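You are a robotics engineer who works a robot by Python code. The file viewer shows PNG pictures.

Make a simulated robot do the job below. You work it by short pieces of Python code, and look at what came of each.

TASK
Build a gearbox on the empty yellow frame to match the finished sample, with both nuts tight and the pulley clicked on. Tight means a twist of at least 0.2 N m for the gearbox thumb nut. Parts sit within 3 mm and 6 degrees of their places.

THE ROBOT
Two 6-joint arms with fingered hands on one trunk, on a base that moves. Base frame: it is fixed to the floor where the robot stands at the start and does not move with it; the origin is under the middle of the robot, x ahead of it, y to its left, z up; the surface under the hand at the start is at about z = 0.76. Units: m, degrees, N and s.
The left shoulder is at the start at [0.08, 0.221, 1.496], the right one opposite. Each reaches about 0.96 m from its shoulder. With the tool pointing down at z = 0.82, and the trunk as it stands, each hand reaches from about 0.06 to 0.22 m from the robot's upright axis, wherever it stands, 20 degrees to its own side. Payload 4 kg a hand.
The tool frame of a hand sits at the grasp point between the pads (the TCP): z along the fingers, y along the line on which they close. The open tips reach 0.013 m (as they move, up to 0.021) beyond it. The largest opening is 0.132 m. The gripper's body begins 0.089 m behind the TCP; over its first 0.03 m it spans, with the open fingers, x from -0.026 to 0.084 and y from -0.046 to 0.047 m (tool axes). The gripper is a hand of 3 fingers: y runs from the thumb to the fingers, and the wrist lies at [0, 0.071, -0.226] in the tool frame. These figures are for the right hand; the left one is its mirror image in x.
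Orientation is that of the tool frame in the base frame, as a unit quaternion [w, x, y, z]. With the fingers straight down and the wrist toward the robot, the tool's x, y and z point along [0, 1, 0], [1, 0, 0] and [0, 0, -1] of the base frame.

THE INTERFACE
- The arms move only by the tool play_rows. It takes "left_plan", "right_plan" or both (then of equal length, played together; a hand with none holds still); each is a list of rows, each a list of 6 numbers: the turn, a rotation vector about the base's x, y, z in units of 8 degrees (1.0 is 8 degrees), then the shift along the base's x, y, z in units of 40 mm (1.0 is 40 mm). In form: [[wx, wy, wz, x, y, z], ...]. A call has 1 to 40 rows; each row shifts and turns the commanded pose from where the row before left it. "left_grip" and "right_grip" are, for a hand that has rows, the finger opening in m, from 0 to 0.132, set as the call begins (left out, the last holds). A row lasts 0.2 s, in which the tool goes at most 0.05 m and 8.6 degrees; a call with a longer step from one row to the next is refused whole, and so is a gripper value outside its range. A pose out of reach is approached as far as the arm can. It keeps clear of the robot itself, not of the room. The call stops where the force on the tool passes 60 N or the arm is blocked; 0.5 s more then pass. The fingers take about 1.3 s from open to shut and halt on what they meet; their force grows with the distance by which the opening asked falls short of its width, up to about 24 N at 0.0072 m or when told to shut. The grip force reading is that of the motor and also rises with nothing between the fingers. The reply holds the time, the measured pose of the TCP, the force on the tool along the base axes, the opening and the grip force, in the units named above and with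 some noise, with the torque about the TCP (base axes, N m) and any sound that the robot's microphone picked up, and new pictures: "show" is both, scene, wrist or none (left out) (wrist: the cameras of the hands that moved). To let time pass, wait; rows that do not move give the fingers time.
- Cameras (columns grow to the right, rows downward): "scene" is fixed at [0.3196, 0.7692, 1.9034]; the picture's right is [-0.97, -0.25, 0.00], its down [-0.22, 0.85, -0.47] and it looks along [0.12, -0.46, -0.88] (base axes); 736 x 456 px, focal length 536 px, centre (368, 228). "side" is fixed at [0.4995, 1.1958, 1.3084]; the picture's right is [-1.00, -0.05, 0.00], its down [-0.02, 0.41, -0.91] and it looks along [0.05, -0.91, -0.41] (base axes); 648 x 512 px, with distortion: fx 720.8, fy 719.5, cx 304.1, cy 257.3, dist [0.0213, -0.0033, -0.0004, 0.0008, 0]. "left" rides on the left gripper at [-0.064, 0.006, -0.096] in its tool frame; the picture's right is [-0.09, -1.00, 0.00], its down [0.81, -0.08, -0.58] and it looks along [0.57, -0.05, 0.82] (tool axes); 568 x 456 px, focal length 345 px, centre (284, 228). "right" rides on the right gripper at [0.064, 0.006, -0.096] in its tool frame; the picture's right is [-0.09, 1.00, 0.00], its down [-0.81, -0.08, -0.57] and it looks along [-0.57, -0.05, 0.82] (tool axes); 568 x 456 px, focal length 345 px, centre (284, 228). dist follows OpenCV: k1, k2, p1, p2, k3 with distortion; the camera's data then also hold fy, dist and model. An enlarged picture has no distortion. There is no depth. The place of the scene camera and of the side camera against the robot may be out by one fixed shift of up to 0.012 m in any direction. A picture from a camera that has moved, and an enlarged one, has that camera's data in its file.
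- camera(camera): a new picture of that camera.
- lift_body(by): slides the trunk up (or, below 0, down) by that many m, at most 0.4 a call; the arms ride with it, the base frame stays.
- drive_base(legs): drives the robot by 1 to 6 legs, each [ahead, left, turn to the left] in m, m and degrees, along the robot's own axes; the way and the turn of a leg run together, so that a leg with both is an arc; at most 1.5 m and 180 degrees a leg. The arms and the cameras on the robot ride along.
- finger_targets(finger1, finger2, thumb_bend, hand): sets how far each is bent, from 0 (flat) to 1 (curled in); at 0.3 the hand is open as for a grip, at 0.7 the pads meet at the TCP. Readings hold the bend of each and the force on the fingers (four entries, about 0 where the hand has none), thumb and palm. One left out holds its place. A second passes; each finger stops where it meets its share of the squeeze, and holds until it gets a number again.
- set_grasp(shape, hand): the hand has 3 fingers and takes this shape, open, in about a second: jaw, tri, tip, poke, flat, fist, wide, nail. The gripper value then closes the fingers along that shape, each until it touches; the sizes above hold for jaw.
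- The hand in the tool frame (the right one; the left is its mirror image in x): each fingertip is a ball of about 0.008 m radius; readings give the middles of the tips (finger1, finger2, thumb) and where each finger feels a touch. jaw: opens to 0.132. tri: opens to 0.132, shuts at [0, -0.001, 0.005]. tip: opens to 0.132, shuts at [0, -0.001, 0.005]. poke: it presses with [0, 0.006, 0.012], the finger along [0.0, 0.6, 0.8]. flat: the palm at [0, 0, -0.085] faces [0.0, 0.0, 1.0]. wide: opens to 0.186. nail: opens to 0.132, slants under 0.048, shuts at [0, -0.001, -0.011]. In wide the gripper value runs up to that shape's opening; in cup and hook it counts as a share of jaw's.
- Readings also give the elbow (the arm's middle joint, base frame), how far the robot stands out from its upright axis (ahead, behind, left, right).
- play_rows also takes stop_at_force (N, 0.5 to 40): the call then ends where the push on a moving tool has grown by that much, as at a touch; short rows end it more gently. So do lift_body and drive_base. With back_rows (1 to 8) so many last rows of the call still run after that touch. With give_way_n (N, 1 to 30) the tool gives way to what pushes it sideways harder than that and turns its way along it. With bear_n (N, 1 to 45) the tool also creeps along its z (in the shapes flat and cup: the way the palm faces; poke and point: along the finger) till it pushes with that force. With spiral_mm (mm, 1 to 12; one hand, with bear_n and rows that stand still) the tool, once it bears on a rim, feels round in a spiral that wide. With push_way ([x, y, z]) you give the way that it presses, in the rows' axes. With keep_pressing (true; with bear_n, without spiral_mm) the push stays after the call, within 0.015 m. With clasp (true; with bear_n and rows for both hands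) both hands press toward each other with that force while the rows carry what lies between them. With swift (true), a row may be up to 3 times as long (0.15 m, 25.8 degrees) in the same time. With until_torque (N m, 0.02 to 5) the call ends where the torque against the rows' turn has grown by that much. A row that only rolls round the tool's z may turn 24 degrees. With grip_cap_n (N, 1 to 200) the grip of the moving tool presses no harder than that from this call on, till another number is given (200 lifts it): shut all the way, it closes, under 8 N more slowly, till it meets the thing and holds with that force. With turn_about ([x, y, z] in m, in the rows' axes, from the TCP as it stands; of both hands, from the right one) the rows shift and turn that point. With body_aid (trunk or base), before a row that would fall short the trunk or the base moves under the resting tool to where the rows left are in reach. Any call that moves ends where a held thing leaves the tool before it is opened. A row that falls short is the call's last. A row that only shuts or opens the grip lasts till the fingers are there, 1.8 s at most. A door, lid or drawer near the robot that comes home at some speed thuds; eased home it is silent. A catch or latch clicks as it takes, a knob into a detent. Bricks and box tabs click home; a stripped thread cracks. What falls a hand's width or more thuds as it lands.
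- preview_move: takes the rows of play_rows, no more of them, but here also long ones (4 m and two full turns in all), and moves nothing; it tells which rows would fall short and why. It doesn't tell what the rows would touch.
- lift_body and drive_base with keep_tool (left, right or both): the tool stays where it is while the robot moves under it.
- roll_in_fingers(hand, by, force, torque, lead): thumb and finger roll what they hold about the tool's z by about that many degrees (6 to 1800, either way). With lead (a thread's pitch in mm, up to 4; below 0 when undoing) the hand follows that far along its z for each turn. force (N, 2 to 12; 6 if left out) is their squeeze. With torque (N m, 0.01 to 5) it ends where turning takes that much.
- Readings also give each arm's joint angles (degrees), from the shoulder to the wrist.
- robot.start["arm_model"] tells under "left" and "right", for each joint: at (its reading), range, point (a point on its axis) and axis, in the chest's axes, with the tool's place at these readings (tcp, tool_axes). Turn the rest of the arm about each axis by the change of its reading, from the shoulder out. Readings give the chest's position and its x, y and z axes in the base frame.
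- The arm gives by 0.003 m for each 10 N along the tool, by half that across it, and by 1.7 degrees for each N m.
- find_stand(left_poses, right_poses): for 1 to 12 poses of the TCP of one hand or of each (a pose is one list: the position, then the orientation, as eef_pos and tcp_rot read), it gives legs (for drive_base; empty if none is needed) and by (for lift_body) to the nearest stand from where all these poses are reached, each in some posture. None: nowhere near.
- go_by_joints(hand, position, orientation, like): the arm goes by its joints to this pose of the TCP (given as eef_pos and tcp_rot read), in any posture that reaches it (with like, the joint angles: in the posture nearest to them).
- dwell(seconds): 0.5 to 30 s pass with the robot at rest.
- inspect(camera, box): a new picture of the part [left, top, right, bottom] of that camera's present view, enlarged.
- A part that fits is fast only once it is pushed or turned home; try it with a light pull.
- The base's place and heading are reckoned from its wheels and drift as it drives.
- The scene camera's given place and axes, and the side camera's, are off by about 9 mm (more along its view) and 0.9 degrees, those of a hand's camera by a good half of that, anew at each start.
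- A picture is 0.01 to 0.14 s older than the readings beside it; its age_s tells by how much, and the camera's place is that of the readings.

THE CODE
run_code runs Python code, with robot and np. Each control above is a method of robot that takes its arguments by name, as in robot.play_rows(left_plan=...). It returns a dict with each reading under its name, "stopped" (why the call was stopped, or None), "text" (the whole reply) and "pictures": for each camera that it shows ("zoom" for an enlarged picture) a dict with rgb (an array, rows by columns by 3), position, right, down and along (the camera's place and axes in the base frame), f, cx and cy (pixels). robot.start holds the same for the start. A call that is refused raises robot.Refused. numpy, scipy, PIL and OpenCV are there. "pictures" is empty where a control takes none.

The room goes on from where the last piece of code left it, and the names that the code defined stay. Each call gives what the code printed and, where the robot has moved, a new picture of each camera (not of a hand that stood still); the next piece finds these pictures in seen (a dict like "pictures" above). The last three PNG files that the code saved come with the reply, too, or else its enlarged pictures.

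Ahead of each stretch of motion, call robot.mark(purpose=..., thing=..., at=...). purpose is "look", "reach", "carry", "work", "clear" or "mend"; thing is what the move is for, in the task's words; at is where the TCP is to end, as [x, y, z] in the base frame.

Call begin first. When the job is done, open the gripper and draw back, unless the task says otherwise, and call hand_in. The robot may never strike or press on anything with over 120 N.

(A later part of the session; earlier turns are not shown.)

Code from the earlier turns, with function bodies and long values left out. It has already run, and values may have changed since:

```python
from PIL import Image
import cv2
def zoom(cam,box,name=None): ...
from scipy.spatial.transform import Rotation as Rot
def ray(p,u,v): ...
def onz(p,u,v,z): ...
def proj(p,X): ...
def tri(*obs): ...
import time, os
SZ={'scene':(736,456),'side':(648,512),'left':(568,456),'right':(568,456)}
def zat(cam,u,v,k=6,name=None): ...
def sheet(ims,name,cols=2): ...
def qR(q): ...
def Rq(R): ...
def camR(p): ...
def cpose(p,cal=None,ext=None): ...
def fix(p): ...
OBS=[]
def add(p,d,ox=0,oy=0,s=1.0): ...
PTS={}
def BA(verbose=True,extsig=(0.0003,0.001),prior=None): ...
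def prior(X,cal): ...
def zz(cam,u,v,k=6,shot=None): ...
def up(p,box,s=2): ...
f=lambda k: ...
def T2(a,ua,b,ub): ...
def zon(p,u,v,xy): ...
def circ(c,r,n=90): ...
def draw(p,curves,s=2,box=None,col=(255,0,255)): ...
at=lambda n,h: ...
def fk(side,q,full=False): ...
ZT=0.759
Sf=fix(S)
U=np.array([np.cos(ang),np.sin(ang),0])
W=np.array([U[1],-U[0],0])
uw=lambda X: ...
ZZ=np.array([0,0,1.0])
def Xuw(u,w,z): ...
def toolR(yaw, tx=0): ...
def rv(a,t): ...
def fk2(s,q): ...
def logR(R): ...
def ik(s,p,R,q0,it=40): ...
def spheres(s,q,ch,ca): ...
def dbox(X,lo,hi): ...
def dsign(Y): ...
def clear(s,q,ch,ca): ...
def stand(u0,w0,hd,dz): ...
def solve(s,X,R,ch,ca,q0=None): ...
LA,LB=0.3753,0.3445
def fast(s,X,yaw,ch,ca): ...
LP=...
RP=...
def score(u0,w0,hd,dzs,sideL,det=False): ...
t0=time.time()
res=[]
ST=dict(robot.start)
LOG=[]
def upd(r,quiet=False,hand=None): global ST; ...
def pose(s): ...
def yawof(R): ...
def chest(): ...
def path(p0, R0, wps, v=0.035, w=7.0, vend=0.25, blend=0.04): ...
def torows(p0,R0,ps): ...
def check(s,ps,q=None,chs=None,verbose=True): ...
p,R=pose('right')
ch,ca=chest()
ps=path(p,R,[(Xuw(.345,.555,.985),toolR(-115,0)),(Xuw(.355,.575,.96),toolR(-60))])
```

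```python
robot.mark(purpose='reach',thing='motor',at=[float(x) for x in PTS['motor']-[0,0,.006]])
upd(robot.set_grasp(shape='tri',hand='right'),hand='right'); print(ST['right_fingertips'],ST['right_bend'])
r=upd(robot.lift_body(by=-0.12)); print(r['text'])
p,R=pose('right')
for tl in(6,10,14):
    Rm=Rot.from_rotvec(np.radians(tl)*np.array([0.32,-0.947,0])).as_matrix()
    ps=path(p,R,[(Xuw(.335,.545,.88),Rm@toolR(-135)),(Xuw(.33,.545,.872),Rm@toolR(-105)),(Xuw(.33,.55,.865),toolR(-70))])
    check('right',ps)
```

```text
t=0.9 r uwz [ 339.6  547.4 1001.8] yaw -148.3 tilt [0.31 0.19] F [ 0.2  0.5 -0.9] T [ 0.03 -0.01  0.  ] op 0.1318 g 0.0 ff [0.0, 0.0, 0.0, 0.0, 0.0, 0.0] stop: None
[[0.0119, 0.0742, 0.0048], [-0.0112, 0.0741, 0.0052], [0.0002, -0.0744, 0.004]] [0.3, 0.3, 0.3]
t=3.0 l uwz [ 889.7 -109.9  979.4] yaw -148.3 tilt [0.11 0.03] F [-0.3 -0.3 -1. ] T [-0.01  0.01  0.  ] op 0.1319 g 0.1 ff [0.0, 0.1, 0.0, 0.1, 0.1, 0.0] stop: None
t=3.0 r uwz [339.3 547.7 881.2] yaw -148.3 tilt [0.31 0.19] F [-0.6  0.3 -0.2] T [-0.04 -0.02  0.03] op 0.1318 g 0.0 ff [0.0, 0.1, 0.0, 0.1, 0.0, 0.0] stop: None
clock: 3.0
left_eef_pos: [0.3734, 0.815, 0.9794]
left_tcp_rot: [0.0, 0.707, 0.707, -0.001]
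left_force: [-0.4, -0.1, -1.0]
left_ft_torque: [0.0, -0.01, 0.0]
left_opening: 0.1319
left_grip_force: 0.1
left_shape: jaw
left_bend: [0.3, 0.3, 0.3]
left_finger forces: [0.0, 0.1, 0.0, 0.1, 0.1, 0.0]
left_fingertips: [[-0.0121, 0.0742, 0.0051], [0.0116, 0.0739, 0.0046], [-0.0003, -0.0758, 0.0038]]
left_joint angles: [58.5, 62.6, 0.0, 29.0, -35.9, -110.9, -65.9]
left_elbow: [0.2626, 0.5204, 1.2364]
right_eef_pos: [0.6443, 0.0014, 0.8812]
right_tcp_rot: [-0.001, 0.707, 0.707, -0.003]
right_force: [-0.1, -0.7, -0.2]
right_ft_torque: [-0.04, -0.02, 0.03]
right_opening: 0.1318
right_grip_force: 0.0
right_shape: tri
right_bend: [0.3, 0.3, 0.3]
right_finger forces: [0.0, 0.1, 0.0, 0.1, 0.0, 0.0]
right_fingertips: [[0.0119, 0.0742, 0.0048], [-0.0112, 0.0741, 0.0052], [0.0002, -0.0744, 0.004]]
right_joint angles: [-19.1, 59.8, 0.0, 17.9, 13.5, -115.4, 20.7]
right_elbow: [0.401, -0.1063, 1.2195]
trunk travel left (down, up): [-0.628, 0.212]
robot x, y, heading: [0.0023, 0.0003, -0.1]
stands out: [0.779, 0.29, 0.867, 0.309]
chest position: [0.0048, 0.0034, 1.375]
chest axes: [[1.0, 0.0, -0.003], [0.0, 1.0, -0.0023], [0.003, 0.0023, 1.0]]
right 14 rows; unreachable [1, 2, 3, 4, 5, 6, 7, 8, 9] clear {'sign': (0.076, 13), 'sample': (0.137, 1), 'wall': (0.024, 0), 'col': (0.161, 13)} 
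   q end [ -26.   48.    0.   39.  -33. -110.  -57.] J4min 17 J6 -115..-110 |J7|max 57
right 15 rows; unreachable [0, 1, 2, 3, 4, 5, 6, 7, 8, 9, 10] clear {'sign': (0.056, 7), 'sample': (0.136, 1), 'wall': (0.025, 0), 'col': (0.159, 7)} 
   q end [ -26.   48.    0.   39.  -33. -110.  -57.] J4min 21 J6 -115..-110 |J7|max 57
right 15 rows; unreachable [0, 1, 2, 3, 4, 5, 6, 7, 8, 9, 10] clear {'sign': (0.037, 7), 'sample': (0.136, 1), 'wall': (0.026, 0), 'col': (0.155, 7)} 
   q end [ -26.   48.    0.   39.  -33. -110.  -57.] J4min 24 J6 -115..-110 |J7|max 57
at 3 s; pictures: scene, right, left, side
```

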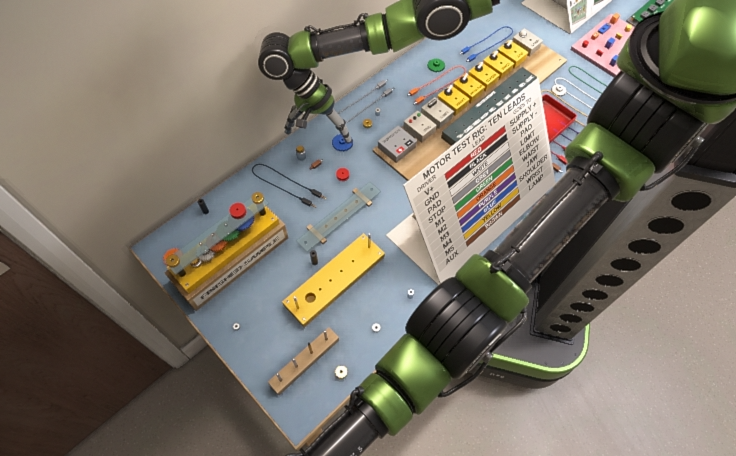

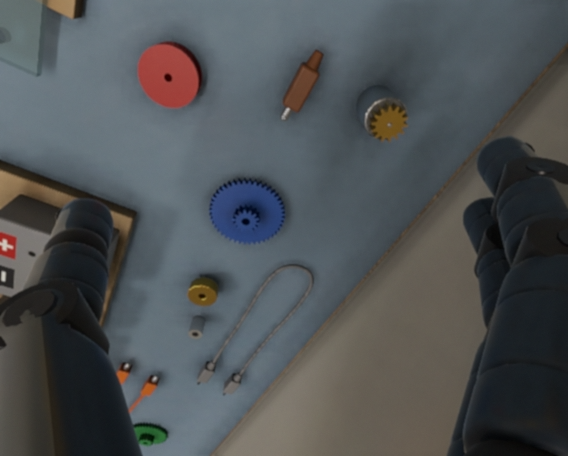

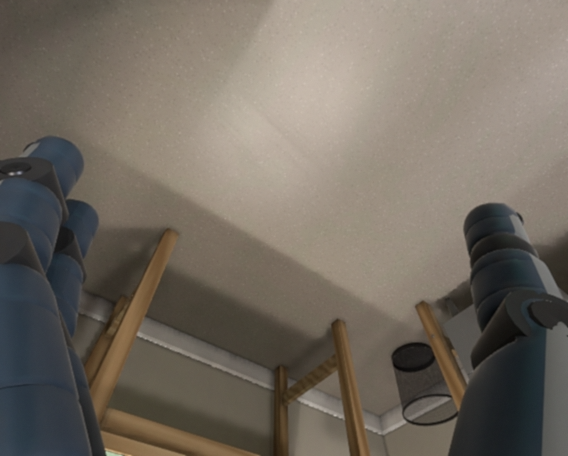

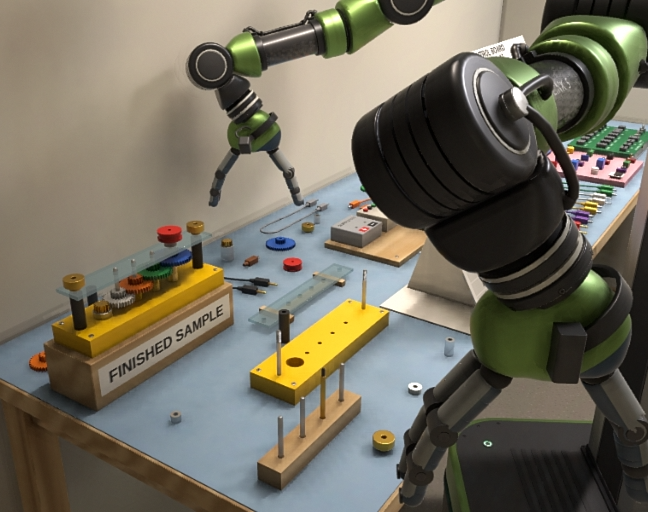

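```python
from scipy.ndimage import map_coordinates,gaussian_filter
def shot(cam): return cam+'0' if cam in('scene','side') else f"{cam}@{ST['clock']}"
FULL={}
def full(cam):
    k=(cam,ST['clock'])
    if k not in FULL:
        p=robot.camera(camera=cam)['pictures'][cam]; p['cam']=cam;p['shot']=shot(cam); FULL[k]=p
    return FULL[k]
def look(cam,X,half=0.02,k=None):
    q=fix(full(cam)); u,v=proj(q,X); d=(np.array(X)-q['position'])@q['along']
    if k is None: k=float(np.clip(SZ[cam][1]/(2*half*q['f']/d),1.0,6))
    return zz(cam,u,v,k,shot(cam))
def ring(c,r,a,n=ZZ):
    e1=np.cross(W,n);e1/=np.linalg.norm(e1);e2=np.cross(n,e1); return np.array(c)+r*(np.cos(a)[:,None]*e1+np.sin(a)[:,None]*e2)
def fitc(p,c,r,sr=0.001,pol=0,arc=None,fr=True,n=ZZ,it=3,N=72,sig=1.2):
    # fit a level circle's edge; pol=+1: brighter outside; returns centre at the same height, radius, rms (mm), share used
    q=fix(p); im=gaussian_filter(p['rgb'].astype(float),(sig,sig,0)); c=np.array(c,float)
    a=np.linspace(0,2*np.pi,N,endpoint=False)
    if arc is not None:
        d=q['position']-c; a0=np.arctan2(d@np.cross(ZZ,np.cross(W,ZZ)),d@np.cross(W,ZZ)); a=a0+np.radians(np.concatenate([np.linspace(x,y,N//len(arc)) for x,y in arc]))
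    for k in range(it):
        s=np.linspace(-sr,sr,41); uv=np.array([proj(q,ring(c,r+x,a,n)) for x in s])-.5
        V=np.stack([map_coordinates(im[...,j],[uv[...,1],uv[...,0]],order=1,mode='nearest') for j in range(3)],-1)
        G=np.gradient(V,axis=0); g=np.linalg.norm(G,axis=-1) if pol==0 else np.maximum(pol*G.sum(-1),0)
        g=g*(1-.3*(s/sr)**2)[:,None]
        i=np.clip(g.argmax(0),1,39); j=np.arange(len(a)); y0,y1,y2=g[i-1,j],g[i,j],g[i+1,j]
        off=s[i]+np.clip(.5*(y0-y2)/(y0-2*y1+y2-1e-9),-1,1)*(s[1]-s[0]); wt=np.minimum(y1/np.median(y1),1)
        E1=(ring([0,0,0],1,np.array([0.,np.pi/2]),n)); A=np.stack([np.cos(a),np.sin(a)]+([np.ones(len(a))] if fr else []),1); w_=wt.copy()
        for _ in range(8):
            x=np.linalg.lstsq(A*w_[:,None],off*w_,rcond=None)[0]; e=off-A@x; sc=max(np.median(np.abs(e))*1.5,2e-5); w_=wt/(1+(e/(2*sc))**2)
        c=c+x[0]*E1[0]+x[1]*E1[1]; r=r+(x[2] if fr else 0); sr=max(sr*.6,0.0004)
    return c,r,round(sc*1e3,3),round(float(np.mean(np.abs(e)<max(2.5*sc,1e-4))),2)
def crop(p,X,half,curves=(),size=360,col=(255,0,255)):
    q=fix(p); u,v=proj(q,X); d=(np.array(X)-q['position'])@q['along']; h=half*q['f']/d; s=size/(2*h)
    M=np.array([[s,0,-(u-h)*s+.5*s-.5],[0,s,-(v-h)*s+.5*s-.5]]); im=cv2.warpAffine(p['rgb'],M,(size,size),flags=cv2.INTER_CUBIC)
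    for c in curves:
        uv=(np.atleast_2d(proj(q,c))-[u-h,v-h])*s-.5
        if len(uv)==1: cv2.drawMarker(im,tuple(np.round(uv[0]).astype(int)),col,cv2.MARKER_CROSS,9,1)
        else:
            for a_,b_ in zip(uv[::2],uv[1::2]): cv2.line(im,tuple(np.round(a_*16).astype(int)),tuple(np.round(b_*16).astype(int)),col,1,cv2.LINE_AA,4)
    return im
def blob(p,c,r,sr,dark=True):
    # coarse search for a dark hole of radius r near c
    q=fix(p); im=gaussian_filter(p['rgb'].astype(float).mean(-1),1.0); g=np.arange(-sr,sr+1e-9,r/6); a=np.linspace(0,2*np.pi,16,endpoint=False)
    C=np.array([np.array(c)+[x,y,0] for x in g for y in g]); 
    def sm(k):
        uv=proj(q,(C[:,None]+ring([0,0,0],r*k,a)[None]).reshape(-1,3))-.5; return map_coordinates(im,[uv[:,1],uv[:,0]],order=1,mode='nearest').reshape(len(C),-1)
    d=(sm(1.3)-sm(.72))*(1 if dark else -1); sc=np.sign(d)*np.sqrt(np.abs(d)); return C[sc.mean(1).argmax()]
HR=dict(red=.0024,blue=.003,green=.003,nutA=.003,nutB=.003,spM=.003,spS=.003,spD=.003,spT=.003,sl2=.0033,h1=.003,h2=.003,h3=.003,h4=.003,motor=.0009,hm=.0125)
VIS=[]
def obs(cam,names,sr=.003,p=None,addit=True):
    out={}
    for n in names:
        X=PTS[n]; pp=p or look(cam,X,0.014 if n!='hm' else .022); r=HR[n]
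        c=blob(pp,X,r,sr,dark=(n!='motor')); c,r2,e,sh=fitc(pp,c,r,r*.3,pol=(1 if n!='motor' else 0))
        print(cam,n,'off',(uw(c-X)*1e3).round(2)[:2],'r %.2f'%(r2*1e3),e,sh); VIS.append(crop(pp,c,max(.008,r*1.4),[circ(c,r2),c],240)); out[n]=c
        if addit: u,v=proj(fix(pp),c); OBS.append((pp,n,u,v,max(1.0,pp['f']/1200)))
    return out
def show(name='a.png',cols=6):
    if VIS: sheet(VIS,name,min(cols,len(VIS))); VIS.clear()
obs('right',['red','blue','nutA','spM','motor'],.002); show()
p,R=pose('right')
for tl,d in((3,.012),(5,.02),(7,.028)):
    Rm=Rot.from_rotvec(np.radians(tl)*np.array([0.32,-0.947,0])).as_matrix(); e=np.array([.947,.32,0])*d
    ps=path(p,R,[(p+e-[0,0,.012],Rm@toolR(-135)),(p+e+Xuw(-.006,.008,-.018),Rm@toolR(-108)),(Xuw(.345,.565,.855),toolR(-70))],blend=.02)
    check('right',ps)
```

```text
right red off [ 0.11 -0.5 ] r 2.36 0.02 1.0
right blue off [ 0.98 -0.99] r 3.18 0.02 1.0
right nutA off [ 1.5  -1.16] r 3.27 0.023 0.99
right spM off [ 1.87 -1.21] r 3.16 0.02 0.99
right motor off [-0.01 -1.42] r 0.89 0.042 0.97
right 14 rows; unreachable [0, 1, 2, 3, 4, 5, 6, 7, 8, 9, 10, 11, 12, 13] clear {'sign': (0.137, 11), 'sample': (0.141, 0), 'wall': (0.025, 0), 'col': (0.171, 12)} 
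   q end [-26.  59.   0.  14. -31. -99. -50.] J4min 14 J6 -115..-99 |J7|max 50
right 14 rows; unreachable [0, 1, 2, 3, 4, 5, 6, 7, 8, 9, 10, 11, 12, 13] clear {'sign': (0.137, 10), 'sample': (0.14, 0), 'wall': (0.025, 0), 'col': (0.171, 12)} 
   q end [-26.  59.   0.  14. -31. -99. -50.] J4min 14 J6 -115..-99 |J7|max 50
right 14 rows; unreachable [0, 1, 2, 3, 4, 5, 6, 7, 8, 9, 10, 11, 12, 13] clear {'sign': (0.138, 11), 'sample': (0.138, 2), 'wall': (0.025, 0), 'col': (0.171, 12)} 
   q end [-26.  59.   0.  14. -31. -99. -50.] J4min 14 J6 -114..-99 |J7|max 50
at 3 s; pictures: a.png
```

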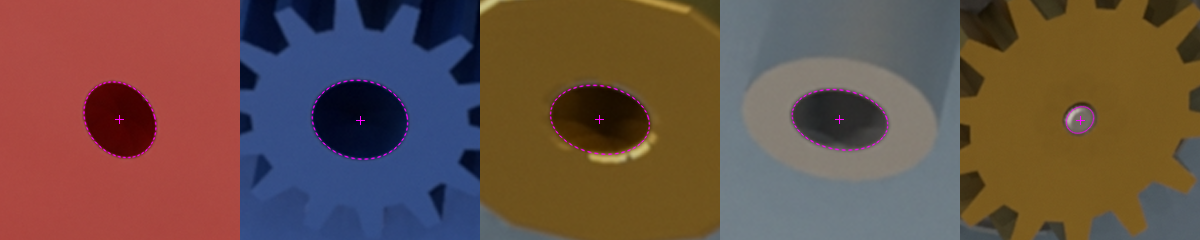

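```python
WR=np.array([0,.0707,-.2256])
p,R=pose('right'); w0_=p+R@WR; print(uw(w0_))
Rm=lambda tl:Rot.from_rotvec(np.radians(tl)*np.array([0.32,-0.947,0])).as_matrix()
def viaw(wr,R): return (wr-R@WR,R)
wps=[viaw(Xuw(.367,.595,1.093),Rm(4)@toolR(-135)),viaw(Xuw(.364,.585,1.083),Rm(4)@toolR(-112)),viaw(Xuw(.364,.57,1.078),Rm(1)@toolR(-85)),viaw(Xuw(.366,.55,1.075),toolR(-60))]
print([uw(a).round(3) for a,_ in wps])
ps=path(p,R,wps,blend=.03); check('right',ps)
print(robot.preview_move(right_plan=torows(p,R,ps))['text'])
ps2=path(*wps[-1],[(Xuw(.367,.596,.825),toolR(0)),(Xuw(.367,.596,.79),toolR(0))]); q,_,_=check('right',ps,verbose=False); check('right',ps2,q)
```

```text
[0.3777 0.6086 1.1064]
[array([0.329, 0.555, 0.863]), array([0.311, 0.569, 0.853]), array([0.297, 0.579, 0.852]), array([0.305, 0.585, 0.849])]
right 15 rows; unreachable [0, 2, 3, 4, 5, 6] clear {'sign': (0.069, 14), 'sample': (0.141, 0), 'wall': (0.023, 0), 'col': (0.162, 14)} 
   q end [ -23.   45.    0.   42.  -37. -102.  -68.] J4min 12 J6 -115..-102 |J7|max 68
right hand would fall short: row 2, 5 (row 2: joint 5 at its end (1 is at the shoulder); short by 0.004 m and 3.0 degrees; another posture of the arm reaches the last pose; with body_aid the robot looks for a place from which the rows are in reach)
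right fingertips at the last pose, as now bent (base frame): [[0.645, 0.024, 0.846], [0.669, 0.023, 0.846], [0.653, -0.126, 0.846]]
right 12 rows; unreachable [] clear {'sign': (0.05, 8), 'sample': (0.143, 11), 'wall': (0.046, 9), 'col': (0.157, 7)} 
   q end [ -25.   46.    0.   29.  -40.  -57. -107.] J4min 29 J6 -101..-57 |J7|max 110
at 3 s; pictures: scene, side
```

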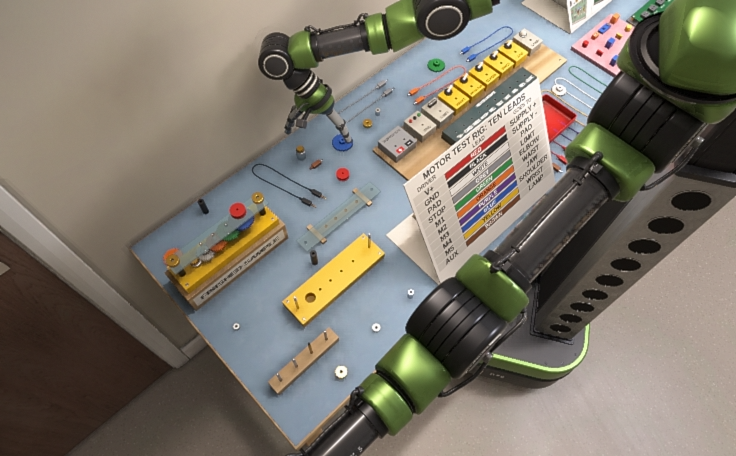

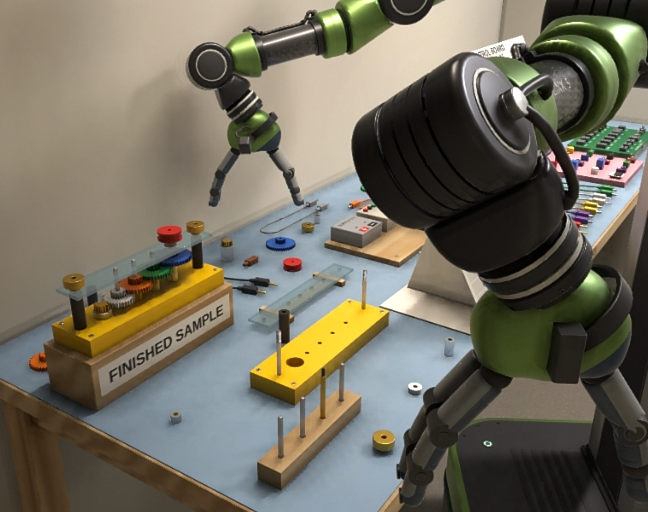

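```python
wps=[viaw(Xuw(.366,.595,1.094),Rm(6)@toolR(-144)),viaw(Xuw(.363,.588,1.085),Rm(8)@toolR(-128)),viaw(Xuw(.364,.58,1.08),Rm(6)@toolR(-108)),viaw(Xuw(.364,.57,1.078),Rm(2)@toolR(-85)),viaw(Xuw(.368,.548,1.075),toolR(-55))]
ps=path(p,R,wps,blend=.02); check('right',ps)
rows=torows(p,R,ps); tx=robot.preview_move(right_plan=rows)['text']; print(tx)
if 'would fall short' not in tx:
    r=upd(robot.play_rows(right_plan=rows,right_grip=0.046),hand='right'); print(ST['right_fingertips'],ST['right_bend'],ST['right_joint angles'],ST['chest position']); print('goal',uw(ps[-1][0]))
```

```text
right 17 rows; unreachable [0] clear {'sign': (0.069, 16), 'sample': (0.137, 0), 'wall': (0.024, 0), 'col': (0.162, 16)} 
   q end [-23.  45.   0.  41. -38. -99. -72.] J4min 12 J6 -114..-99 |J7|max 72
every row is in reach
right fingertips at the last pose, as now bent (base frame): [[0.644, 0.025, 0.846], [0.668, 0.027, 0.846], [0.665, -0.123, 0.847]]
t=4.5 r uwz [340.9 553.  868.1] yaw -145.2 tilt [-3.15 -2.29] F [-0.5 -0.3  0.2] T [ 0.02 -0.    0.04] op 0.0542 g 9.3 ff [0.0, 0.0, 0.1, 0.0, 0.0, 0.0] stop: None
    right hand out of reach, approached as far as the arm can: row 2 (row 2: joint 5 at its end (1 is at the shoulder); short by 0.004 m and 3.0 degrees) | right joints allow a turn about the tool's z of: [150.0, -190.0]
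[[0.0123, 0.0345, 0.0053], [-0.0113, 0.0349, 0.0057], [0.0001, -0.0359, 0.0049]] [0.53, 0.53, 0.54] [-19.2, 54.0, 0.0, 28.0, 11.6, -116.3, 17.5] [0.0049, 0.0034, 1.375]
goal [0.3101 0.5886 0.8494]
at 5 s; pictures: scene, right, side
```

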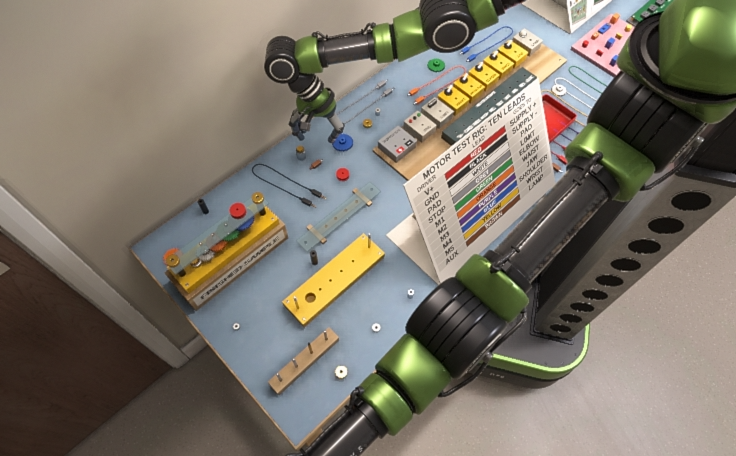

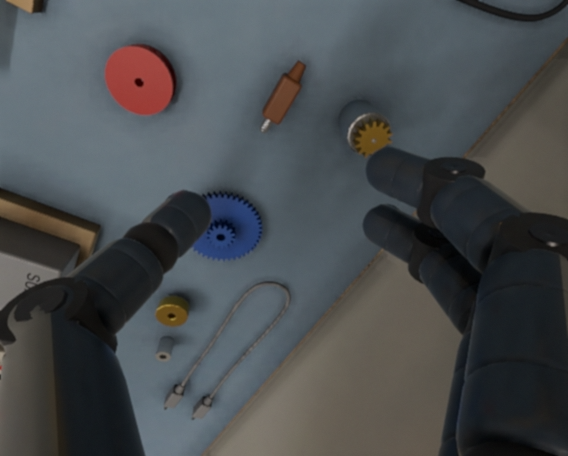

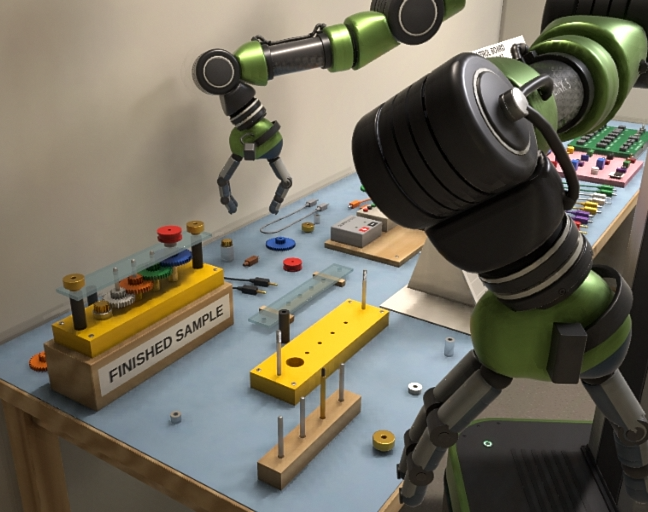

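```python
obs('right',['red','blue','nutA','spM','motor'],.003); show()
def jpath(s,qs,v=0.035,w=7.0):
    ch,ca=chest(); p,R=pose(s); q0=np.array(ST[s+'_joint angles'],float); pf,Rf,_,_=fk2(s,q0); dp=p-(ch+ca@pf); dR=R@(ca@Rf).T; wps=[]
    for a,b in zip([q0]+qs[:-1],qs):
        for t in np.linspace(0,1,7)[1:]:
            pf,Rf,_,_=fk2(s,np.array(a)+t*(np.array(b)-a)); wps.append((ch+ca@pf+dp,dR@ca@Rf))
    return wps
wps=jpath('right',[np.array([-19.5,52,0,31,8,-110,10]),np.array([-21,48,0,37,-22,-106,-38])])
wps.append((Xuw(.315,.585,.852),toolR(-55)))
print([(uw(a).round(3),round(yawof(b)),np.degrees(np.arccos(-b[2,2])).round()) for a,b in wps])
p,R=pose('right'); ps=path(p,R,wps,blend=.025); check('right',ps)
rows=torows(p,R,ps); tx=robot.preview_move(right_plan=rows)['text']; print(tx)
```

```text
right red off [-0.3  -0.98] r 2.39 0.02 1.0
right blue off [-0.07 -0.58] r 3.22 0.02 1.0
right nutA off [-0.46 -0.63] r 3.30 0.032 0.99
right spM off [-0.68 -0.5 ] r 3.21 0.021 1.0
right motor off [ 0.08 -0.66] r 0.92 0.06 1.0
[(array([0.344, 0.556, 0.866]), -144, np.float64(5.0)), (array([0.348, 0.559, 0.864]), -143, np.float64(7.0)), (array([0.351, 0.561, 0.862]), -142, np.float64(8.0)), (array([0.355, 0.564, 0.861]), -141, np.float64(10.0)), (array([0.358, 0.567, 0.859]), -140, np.float64(11.0)), (array([0.362, 0.57 , 0.858]), -139, np.float64(12.0)), (array([0.361, 0.576, 0.855]), -131, np.float64(14.0)), (array([0.359, 0.581, 0.853]), -123, np.float64(15.0)), (array([0.356, 0.585, 0.851]), -114, np.float64(15.0)), (array([0.351, 0.589, 0.85 ]), -106, np.float64(14.0)), (array([0.345, 0.591, 0.849]), -97, np.float64(13.0)), (array([0.337, 0.594, 0.849]), -89, np.float64(11.0)), (array([0.315, 0.585, 0.852]), -55, np.float64(0.0))]
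right 16 rows; unreachable [] clear {'sign': (0.07, 15), 'sample': (0.135, 1), 'wall': (0.027, 0), 'col': (0.162, 15)} 
   q end [ -24.   45.    0.   41.  -38. -100.  -72.] J4min 23 J6 -112..-100 |J7|max 72
every row is in reach
right fingertips at the last pose, as now bent (base frame): [[0.647, -0.007, 0.848], [0.671, -0.005, 0.848], [0.663, -0.074, 0.849]]
at 5 s; pictures: scene, side, a.png
```

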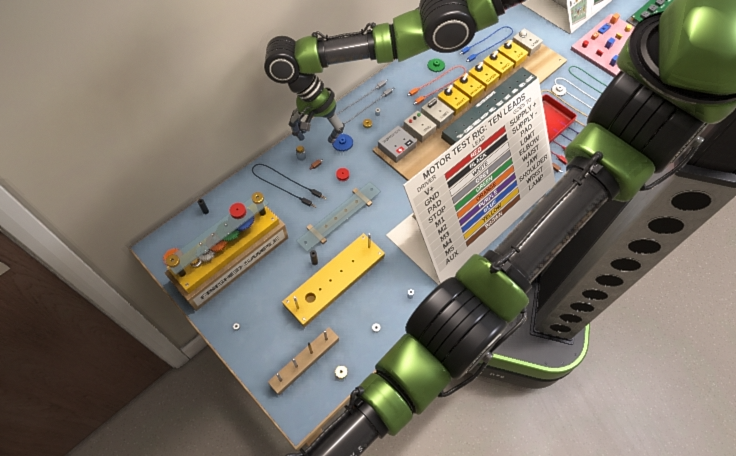

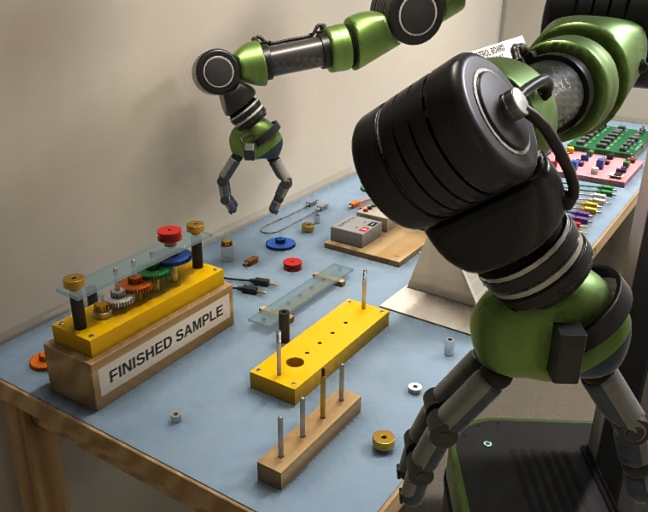

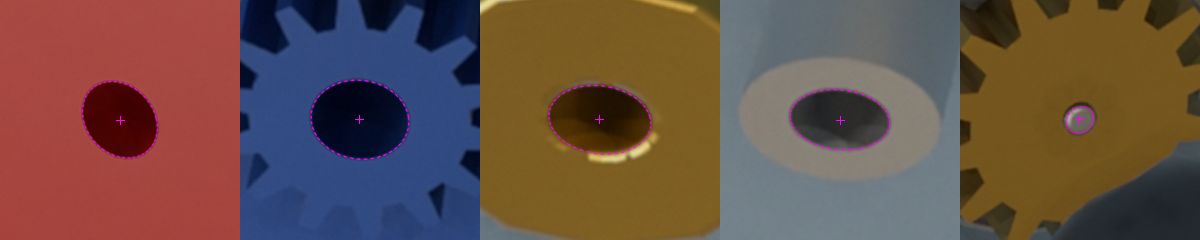

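```python
r=upd(robot.play_rows(right_plan=rows),hand='right'); print(ST['right_fingertips'],ST['right_bend'],ST['right_joint angles'],ST['chest position']); print('goal',uw(ps[-1][0]))
q=fix(full('right')); print({n:proj(q,PTS[n]).round() for n in ['red','blue','nutA','spM','motor']})
```

```text
t=9.1 r uwz [313.3 583.7 853.1] yaw -55.1 tilt [ 0.07 -0.32] F [-0.9  0.4  0.4] T [0.01 0.01 0.  ] op 0.0456 g 0.1 ff [0.0, 0.1, 0.0, 0.0, 0.1, 0.0] stop: None
    right joints allow a turn about the tool's z of: [30.0, -90.0]
[[0.0126, 0.0312, 0.0055], [-0.0118, 0.0309, 0.0046], [-0.0002, -0.031, 0.0041]] [0.56, 0.56, 0.56] [-23.5, 43.2, 0.0, 45.3, -38.1, -101.4, -73.1] [0.0047, 0.0036, 1.375]
goal [0.315 0.585 0.852]
{'red': array([458., -78.]), 'blue': array([214.,  18.]), 'nutA': array([  -4., -130.]), 'spM': array([-169., -196.]), 'motor': array([365., 217.])}
at 9 s; pictures: scene, right, side
```

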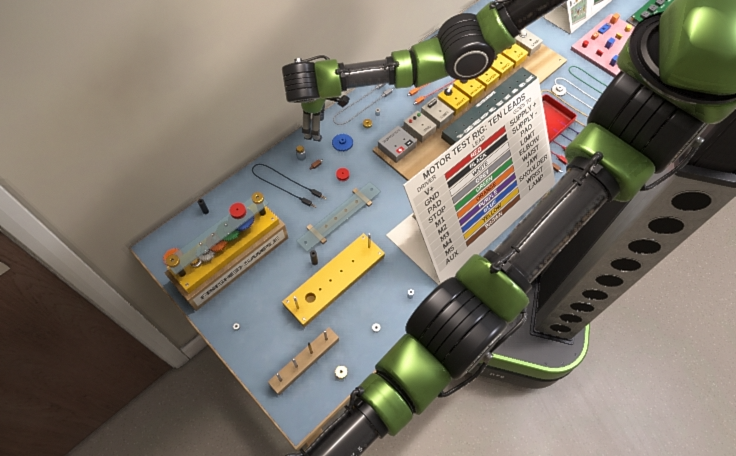

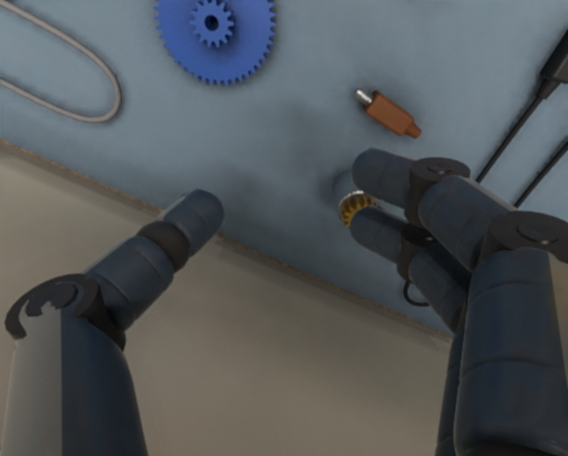

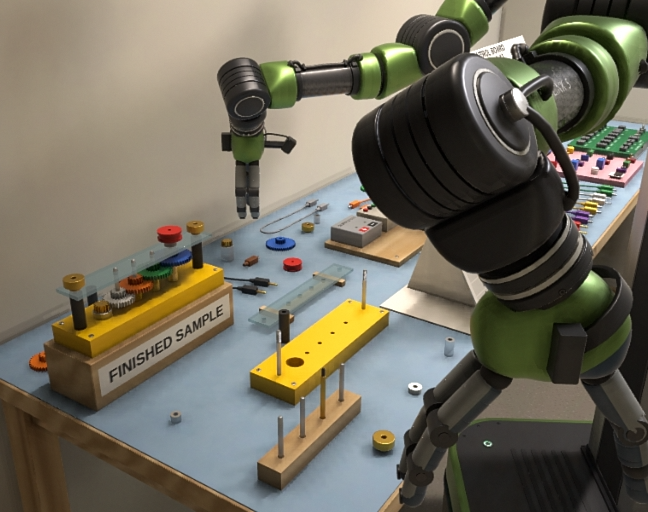

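```python
obs('right',['blue'],.004)
BA(prior=prior,extsig=(0.0004,0.002))
print({n:(uw(PTS[n])*1e3).round(1) for n in ['motor','blue','hm']})
def go(s,wps,grip=None,v=.035,w=7.0,blend=.04,vend=.25,dry=False,minclear=0.008,**kw):
    p,R=pose(s); ps=path(p,R,wps,v=v,w=w,blend=blend,vend=vend); q,bad,worst=check(s,ps)
    rows=torows(p,R,ps)
    if dry: return ps
    if min(x[0] for x in worst.values())<minclear: print('NOT RUN: clearance'); return None
    for i in range(0,len(rows),40):
        a={s+'_plan':rows[i:i+40]}
        if grip is not None and i==0: a[s+'_grip']=float(grip)
        r=upd(robot.play_rows(**a,**kw),hand=s)
        if r['stopped'] or 'out of reach' in r['text']: break
    print('   miss',(uw(pose(s)[0]-ps[-1][0])*1e3).round(1),'q',ST[s+'_joint angles'],'elbow',uw(np.array(ST[s+'_elbow'])).round(3))
    return r
m=PTS['motor']
r=go('right',[(np.array([m[0],m[1],.825]),toolR(0))])
obs('right',['motor'],.004); show()
q=fix(full('right')); print({n:proj(q,PTS[n]).round() for n in ['red','blue','sl2','motor']})
```

```text
right blue off [-0.08  2.3 ] r 3.26 0.02 1.0
rms px 0.34 big: []
scene [-5.12 -3.3  -0.91] [ 0.47  0.13 -0.32] sd [5.02 5.29 5.57] [0.21 0.2  0.25]
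side [-2.62  1.17  2.54] [0.16 0.1  0.16] sd [5.27 2.68 5.3 ] [0.08 0.23 0.17]
left [ 0. -0. -0.] [-0.  0. -0.] sd [4. 4. 4.] [0.4 0.4 0.4]
right [ 0.01  1.57 -4.26] [ 0.06 -0.09 -0.46] sd [1.15 1.5  2.09] [0.17 0.26 0.27]
{'motor': array([367.8, 596.6, 798.1]), 'blue': array([258.4, 556.7, 773.4]), 'hm': array([611.7, 274.4, 783.2])}
right 11 rows; unreachable [] clear {'sign': (0.051, 7), 'sample': (0.158, 10), 'wall': (0.045, 10), 'col': (0.158, 10)} 
   q end [ -25.   42.    0.   42.  -36.  -64. -113.] J4min 42 J6 -99..-64 |J7|max 113
t=11.8 r uwz [367.9 597.1 824.7] yaw 0.3 tilt [0.19 0.37] F [-0.4  0.3 -0.3] T [-0.05 -0.    0.03] op 0.0456 g 0.1 ff [0.0, 0.1, 0.1, 0.1, 0.0, 0.0] stop: None
    right joints allow a turn about the tool's z of: [20.0, -40.0]
   miss [ 0.1  0.5 -0.3] q [-24.5, 41.3, 0.0, 44.1, -35.6, -65.3, -114.6] elbow [0.085 0.338 1.118]
right motor off [ 0.23 -0.75] r 0.91 0.036 0.9
{'red': array([575.,  37.]), 'blue': array([ 393., -217.]), 'sl2': array([702., 401.]), 'motor': array([285., 180.])}
at 12 s; pictures: scene, right, side, a.png
```

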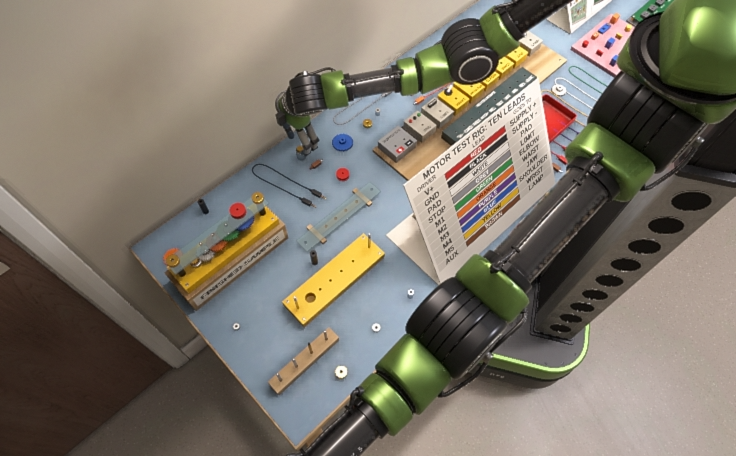

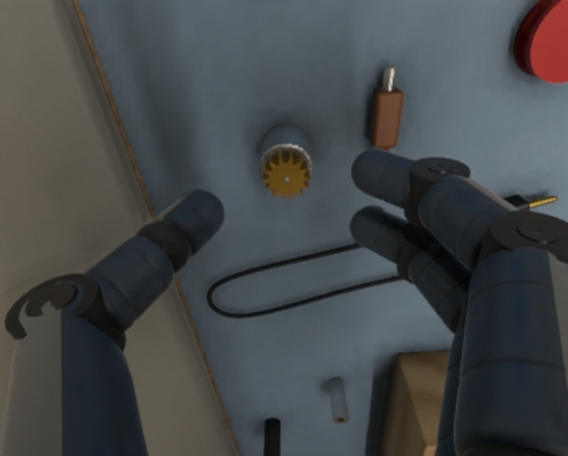

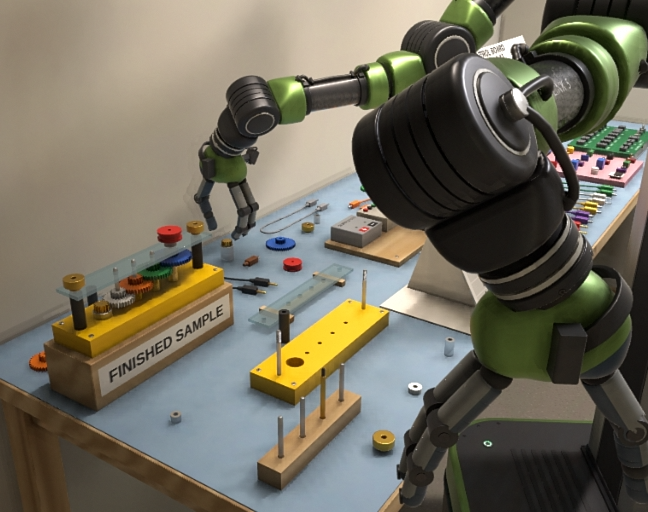

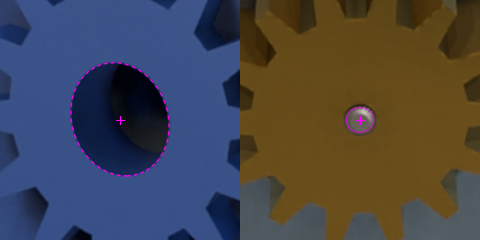

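```python
q=fix(full('right')); X=onz(q,340.5,418,ZT+.031); print(uw(X),'foot',uw(onz(q,336,386,ZT)))
PTS['spX']=X; HR['spX']=.003
a=look('right',X,k=5)
b=look('right',PTS['motor'],k=2.0)
p,R=pose('right'); tips=[p+R@np.array(t) for t in ST['right_fingertips']]
def sph(pic,c,r):
    n=fix(pic)['position']-c; n/=np.linalg.norm(n); return ring(c,r,np.linspace(0,2*np.pi,60),n)
m=PTS['motor']; 
sheet([draw(a,[circ(X,.006),circ([X[0],X[1],ZT],.006)],s=1),draw(b,[sph(b,t,.008) for t in tips]+[circ(m-[0,0,.0005],.0096),circ(m-[0,0,.0105],.0118),circ([m[0],m[1],ZT],.0118)],s=2)],'a.png')
c=look('side',m+[0,0,.02],k=6)
Image.fromarray(draw(c,[sph(c,t,.008) for t in tips]+[circ(m-[0,0,.0005],.0096),circ(m-[0,0,.0105],.0118),circ([m[0],m[1],ZT],.0118)],s=2)).save('b.png')
```

```text
[0.5799 0.5705 0.79  ] foot [0.5881 0.5701 0.759 ]
at 12 s; pictures: b.png
```

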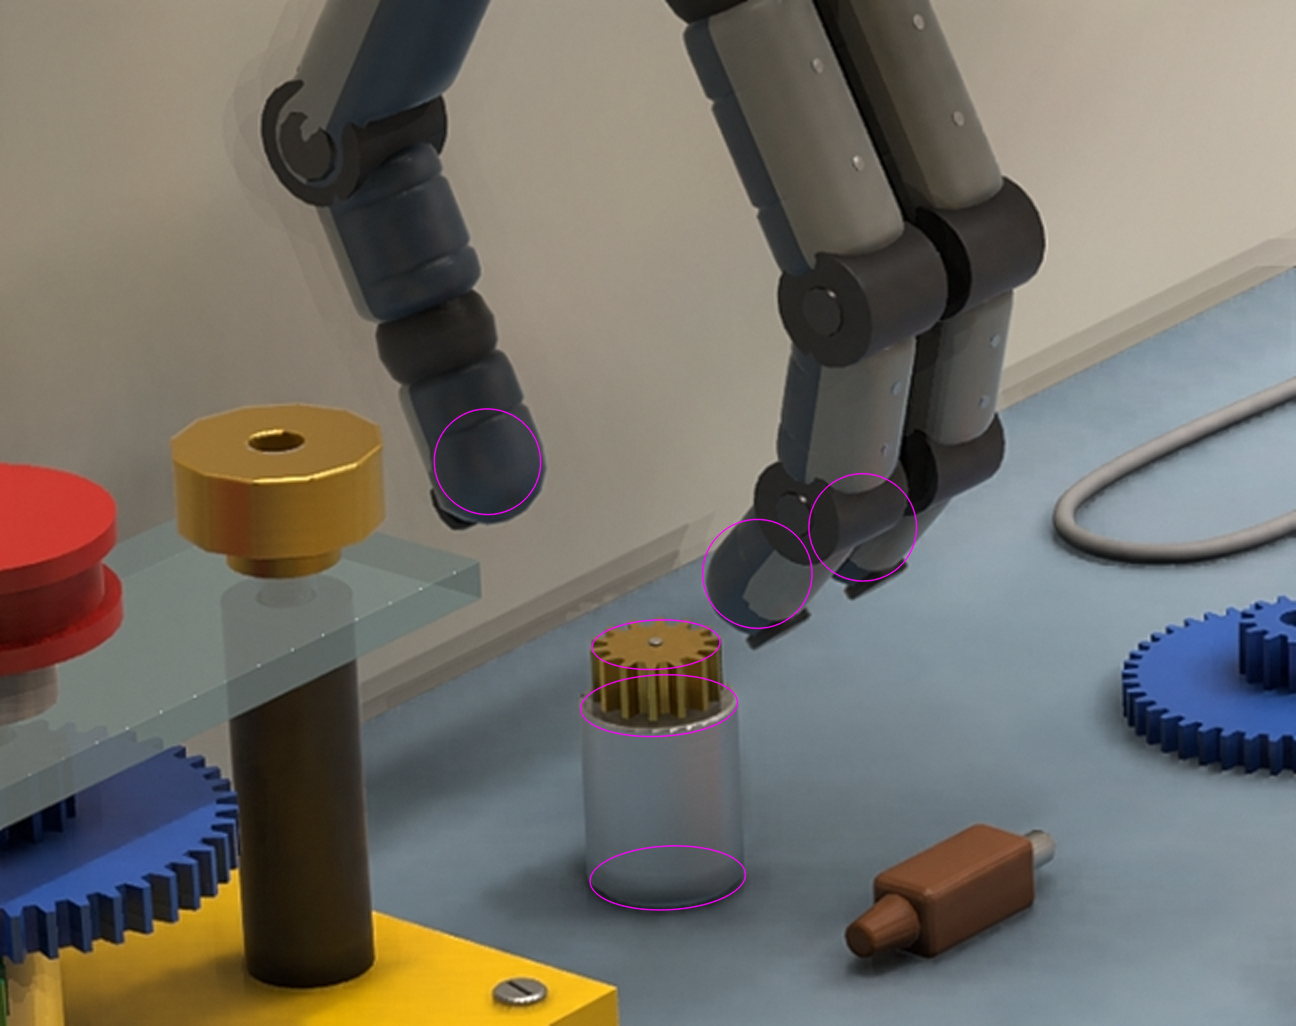

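View /workdir/runs/start0/a.png

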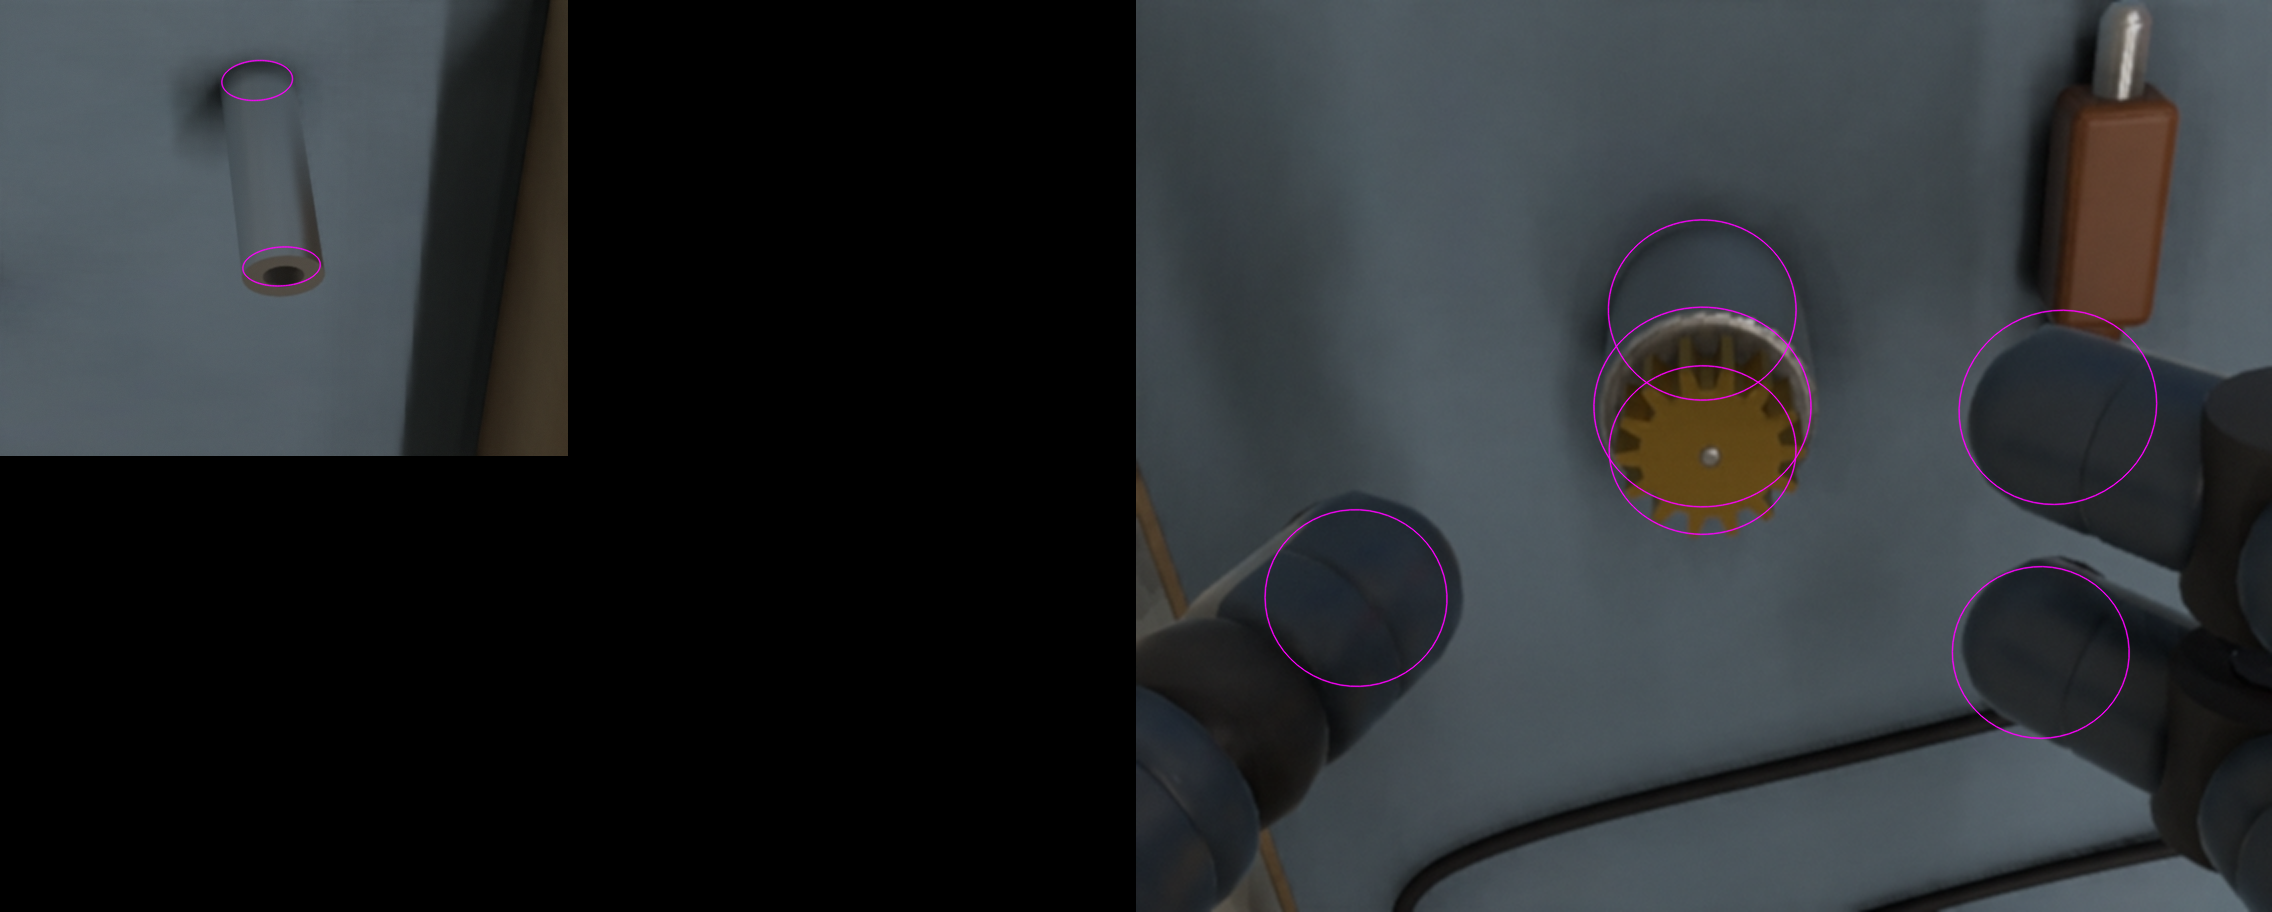

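```python
m=PTS['motor']+Xuw(.0002,-.0007,0)
T=np.array([m[0],m[1],.7992])+.0022*W
robot.mark(purpose='reach',thing='motor',at=[float(x) for x in T])
r=go('right',[(T,toolR(0))],grip=.034,v=.012)
Z6=[[0.0]*6]
def grip(s,val,cap=None,n=1,**kw):
    a={s+'_plan':Z6*n,s+'_grip':float(val)}
    if cap: a['grip_cap_n']=cap
    r=upd(robot.play_rows(**a,**kw),hand=s); print('   tips',(np.array(ST[s+'_fingertips'])*1e3).round(1).tolist()); return r
a=look('side',m,k=6); b=look('right',m,k=2.5)
sheet([a,b],'a.png')
```

```text
right 5 rows; unreachable [] clear {'sign': (0.056, 0), 'sample': (0.146, 4), 'wall': (0.044, 0), 'col': (0.159, 0)} 
   q end [ -25.   45.    0.   32.  -39.  -59. -109.] J4min 32 J6 -63..-59 |J7|max 113
t=13.2 r uwz [367.1 597.7 799.6] yaw 0.3 tilt [-0.06  0.1 ] F [-0.9  0.7 -0.5] T [-0.03  0.01  0.02] op 0.0339 g 0.1 ff [0.0, 0.0, 0.0, 0.1, 0.0, 0.1] stop: None
    right joints allow a turn about the tool's z of: [10.0, -40.0]
   miss [-0.9 -0.4  0.4] q [-24.5, 42.9, 0.0, 36.7, -37.6, -60.3, -110.6] elbow [0.089 0.342 1.127]
at 13 s; pictures: scene, right, side, a.png
```

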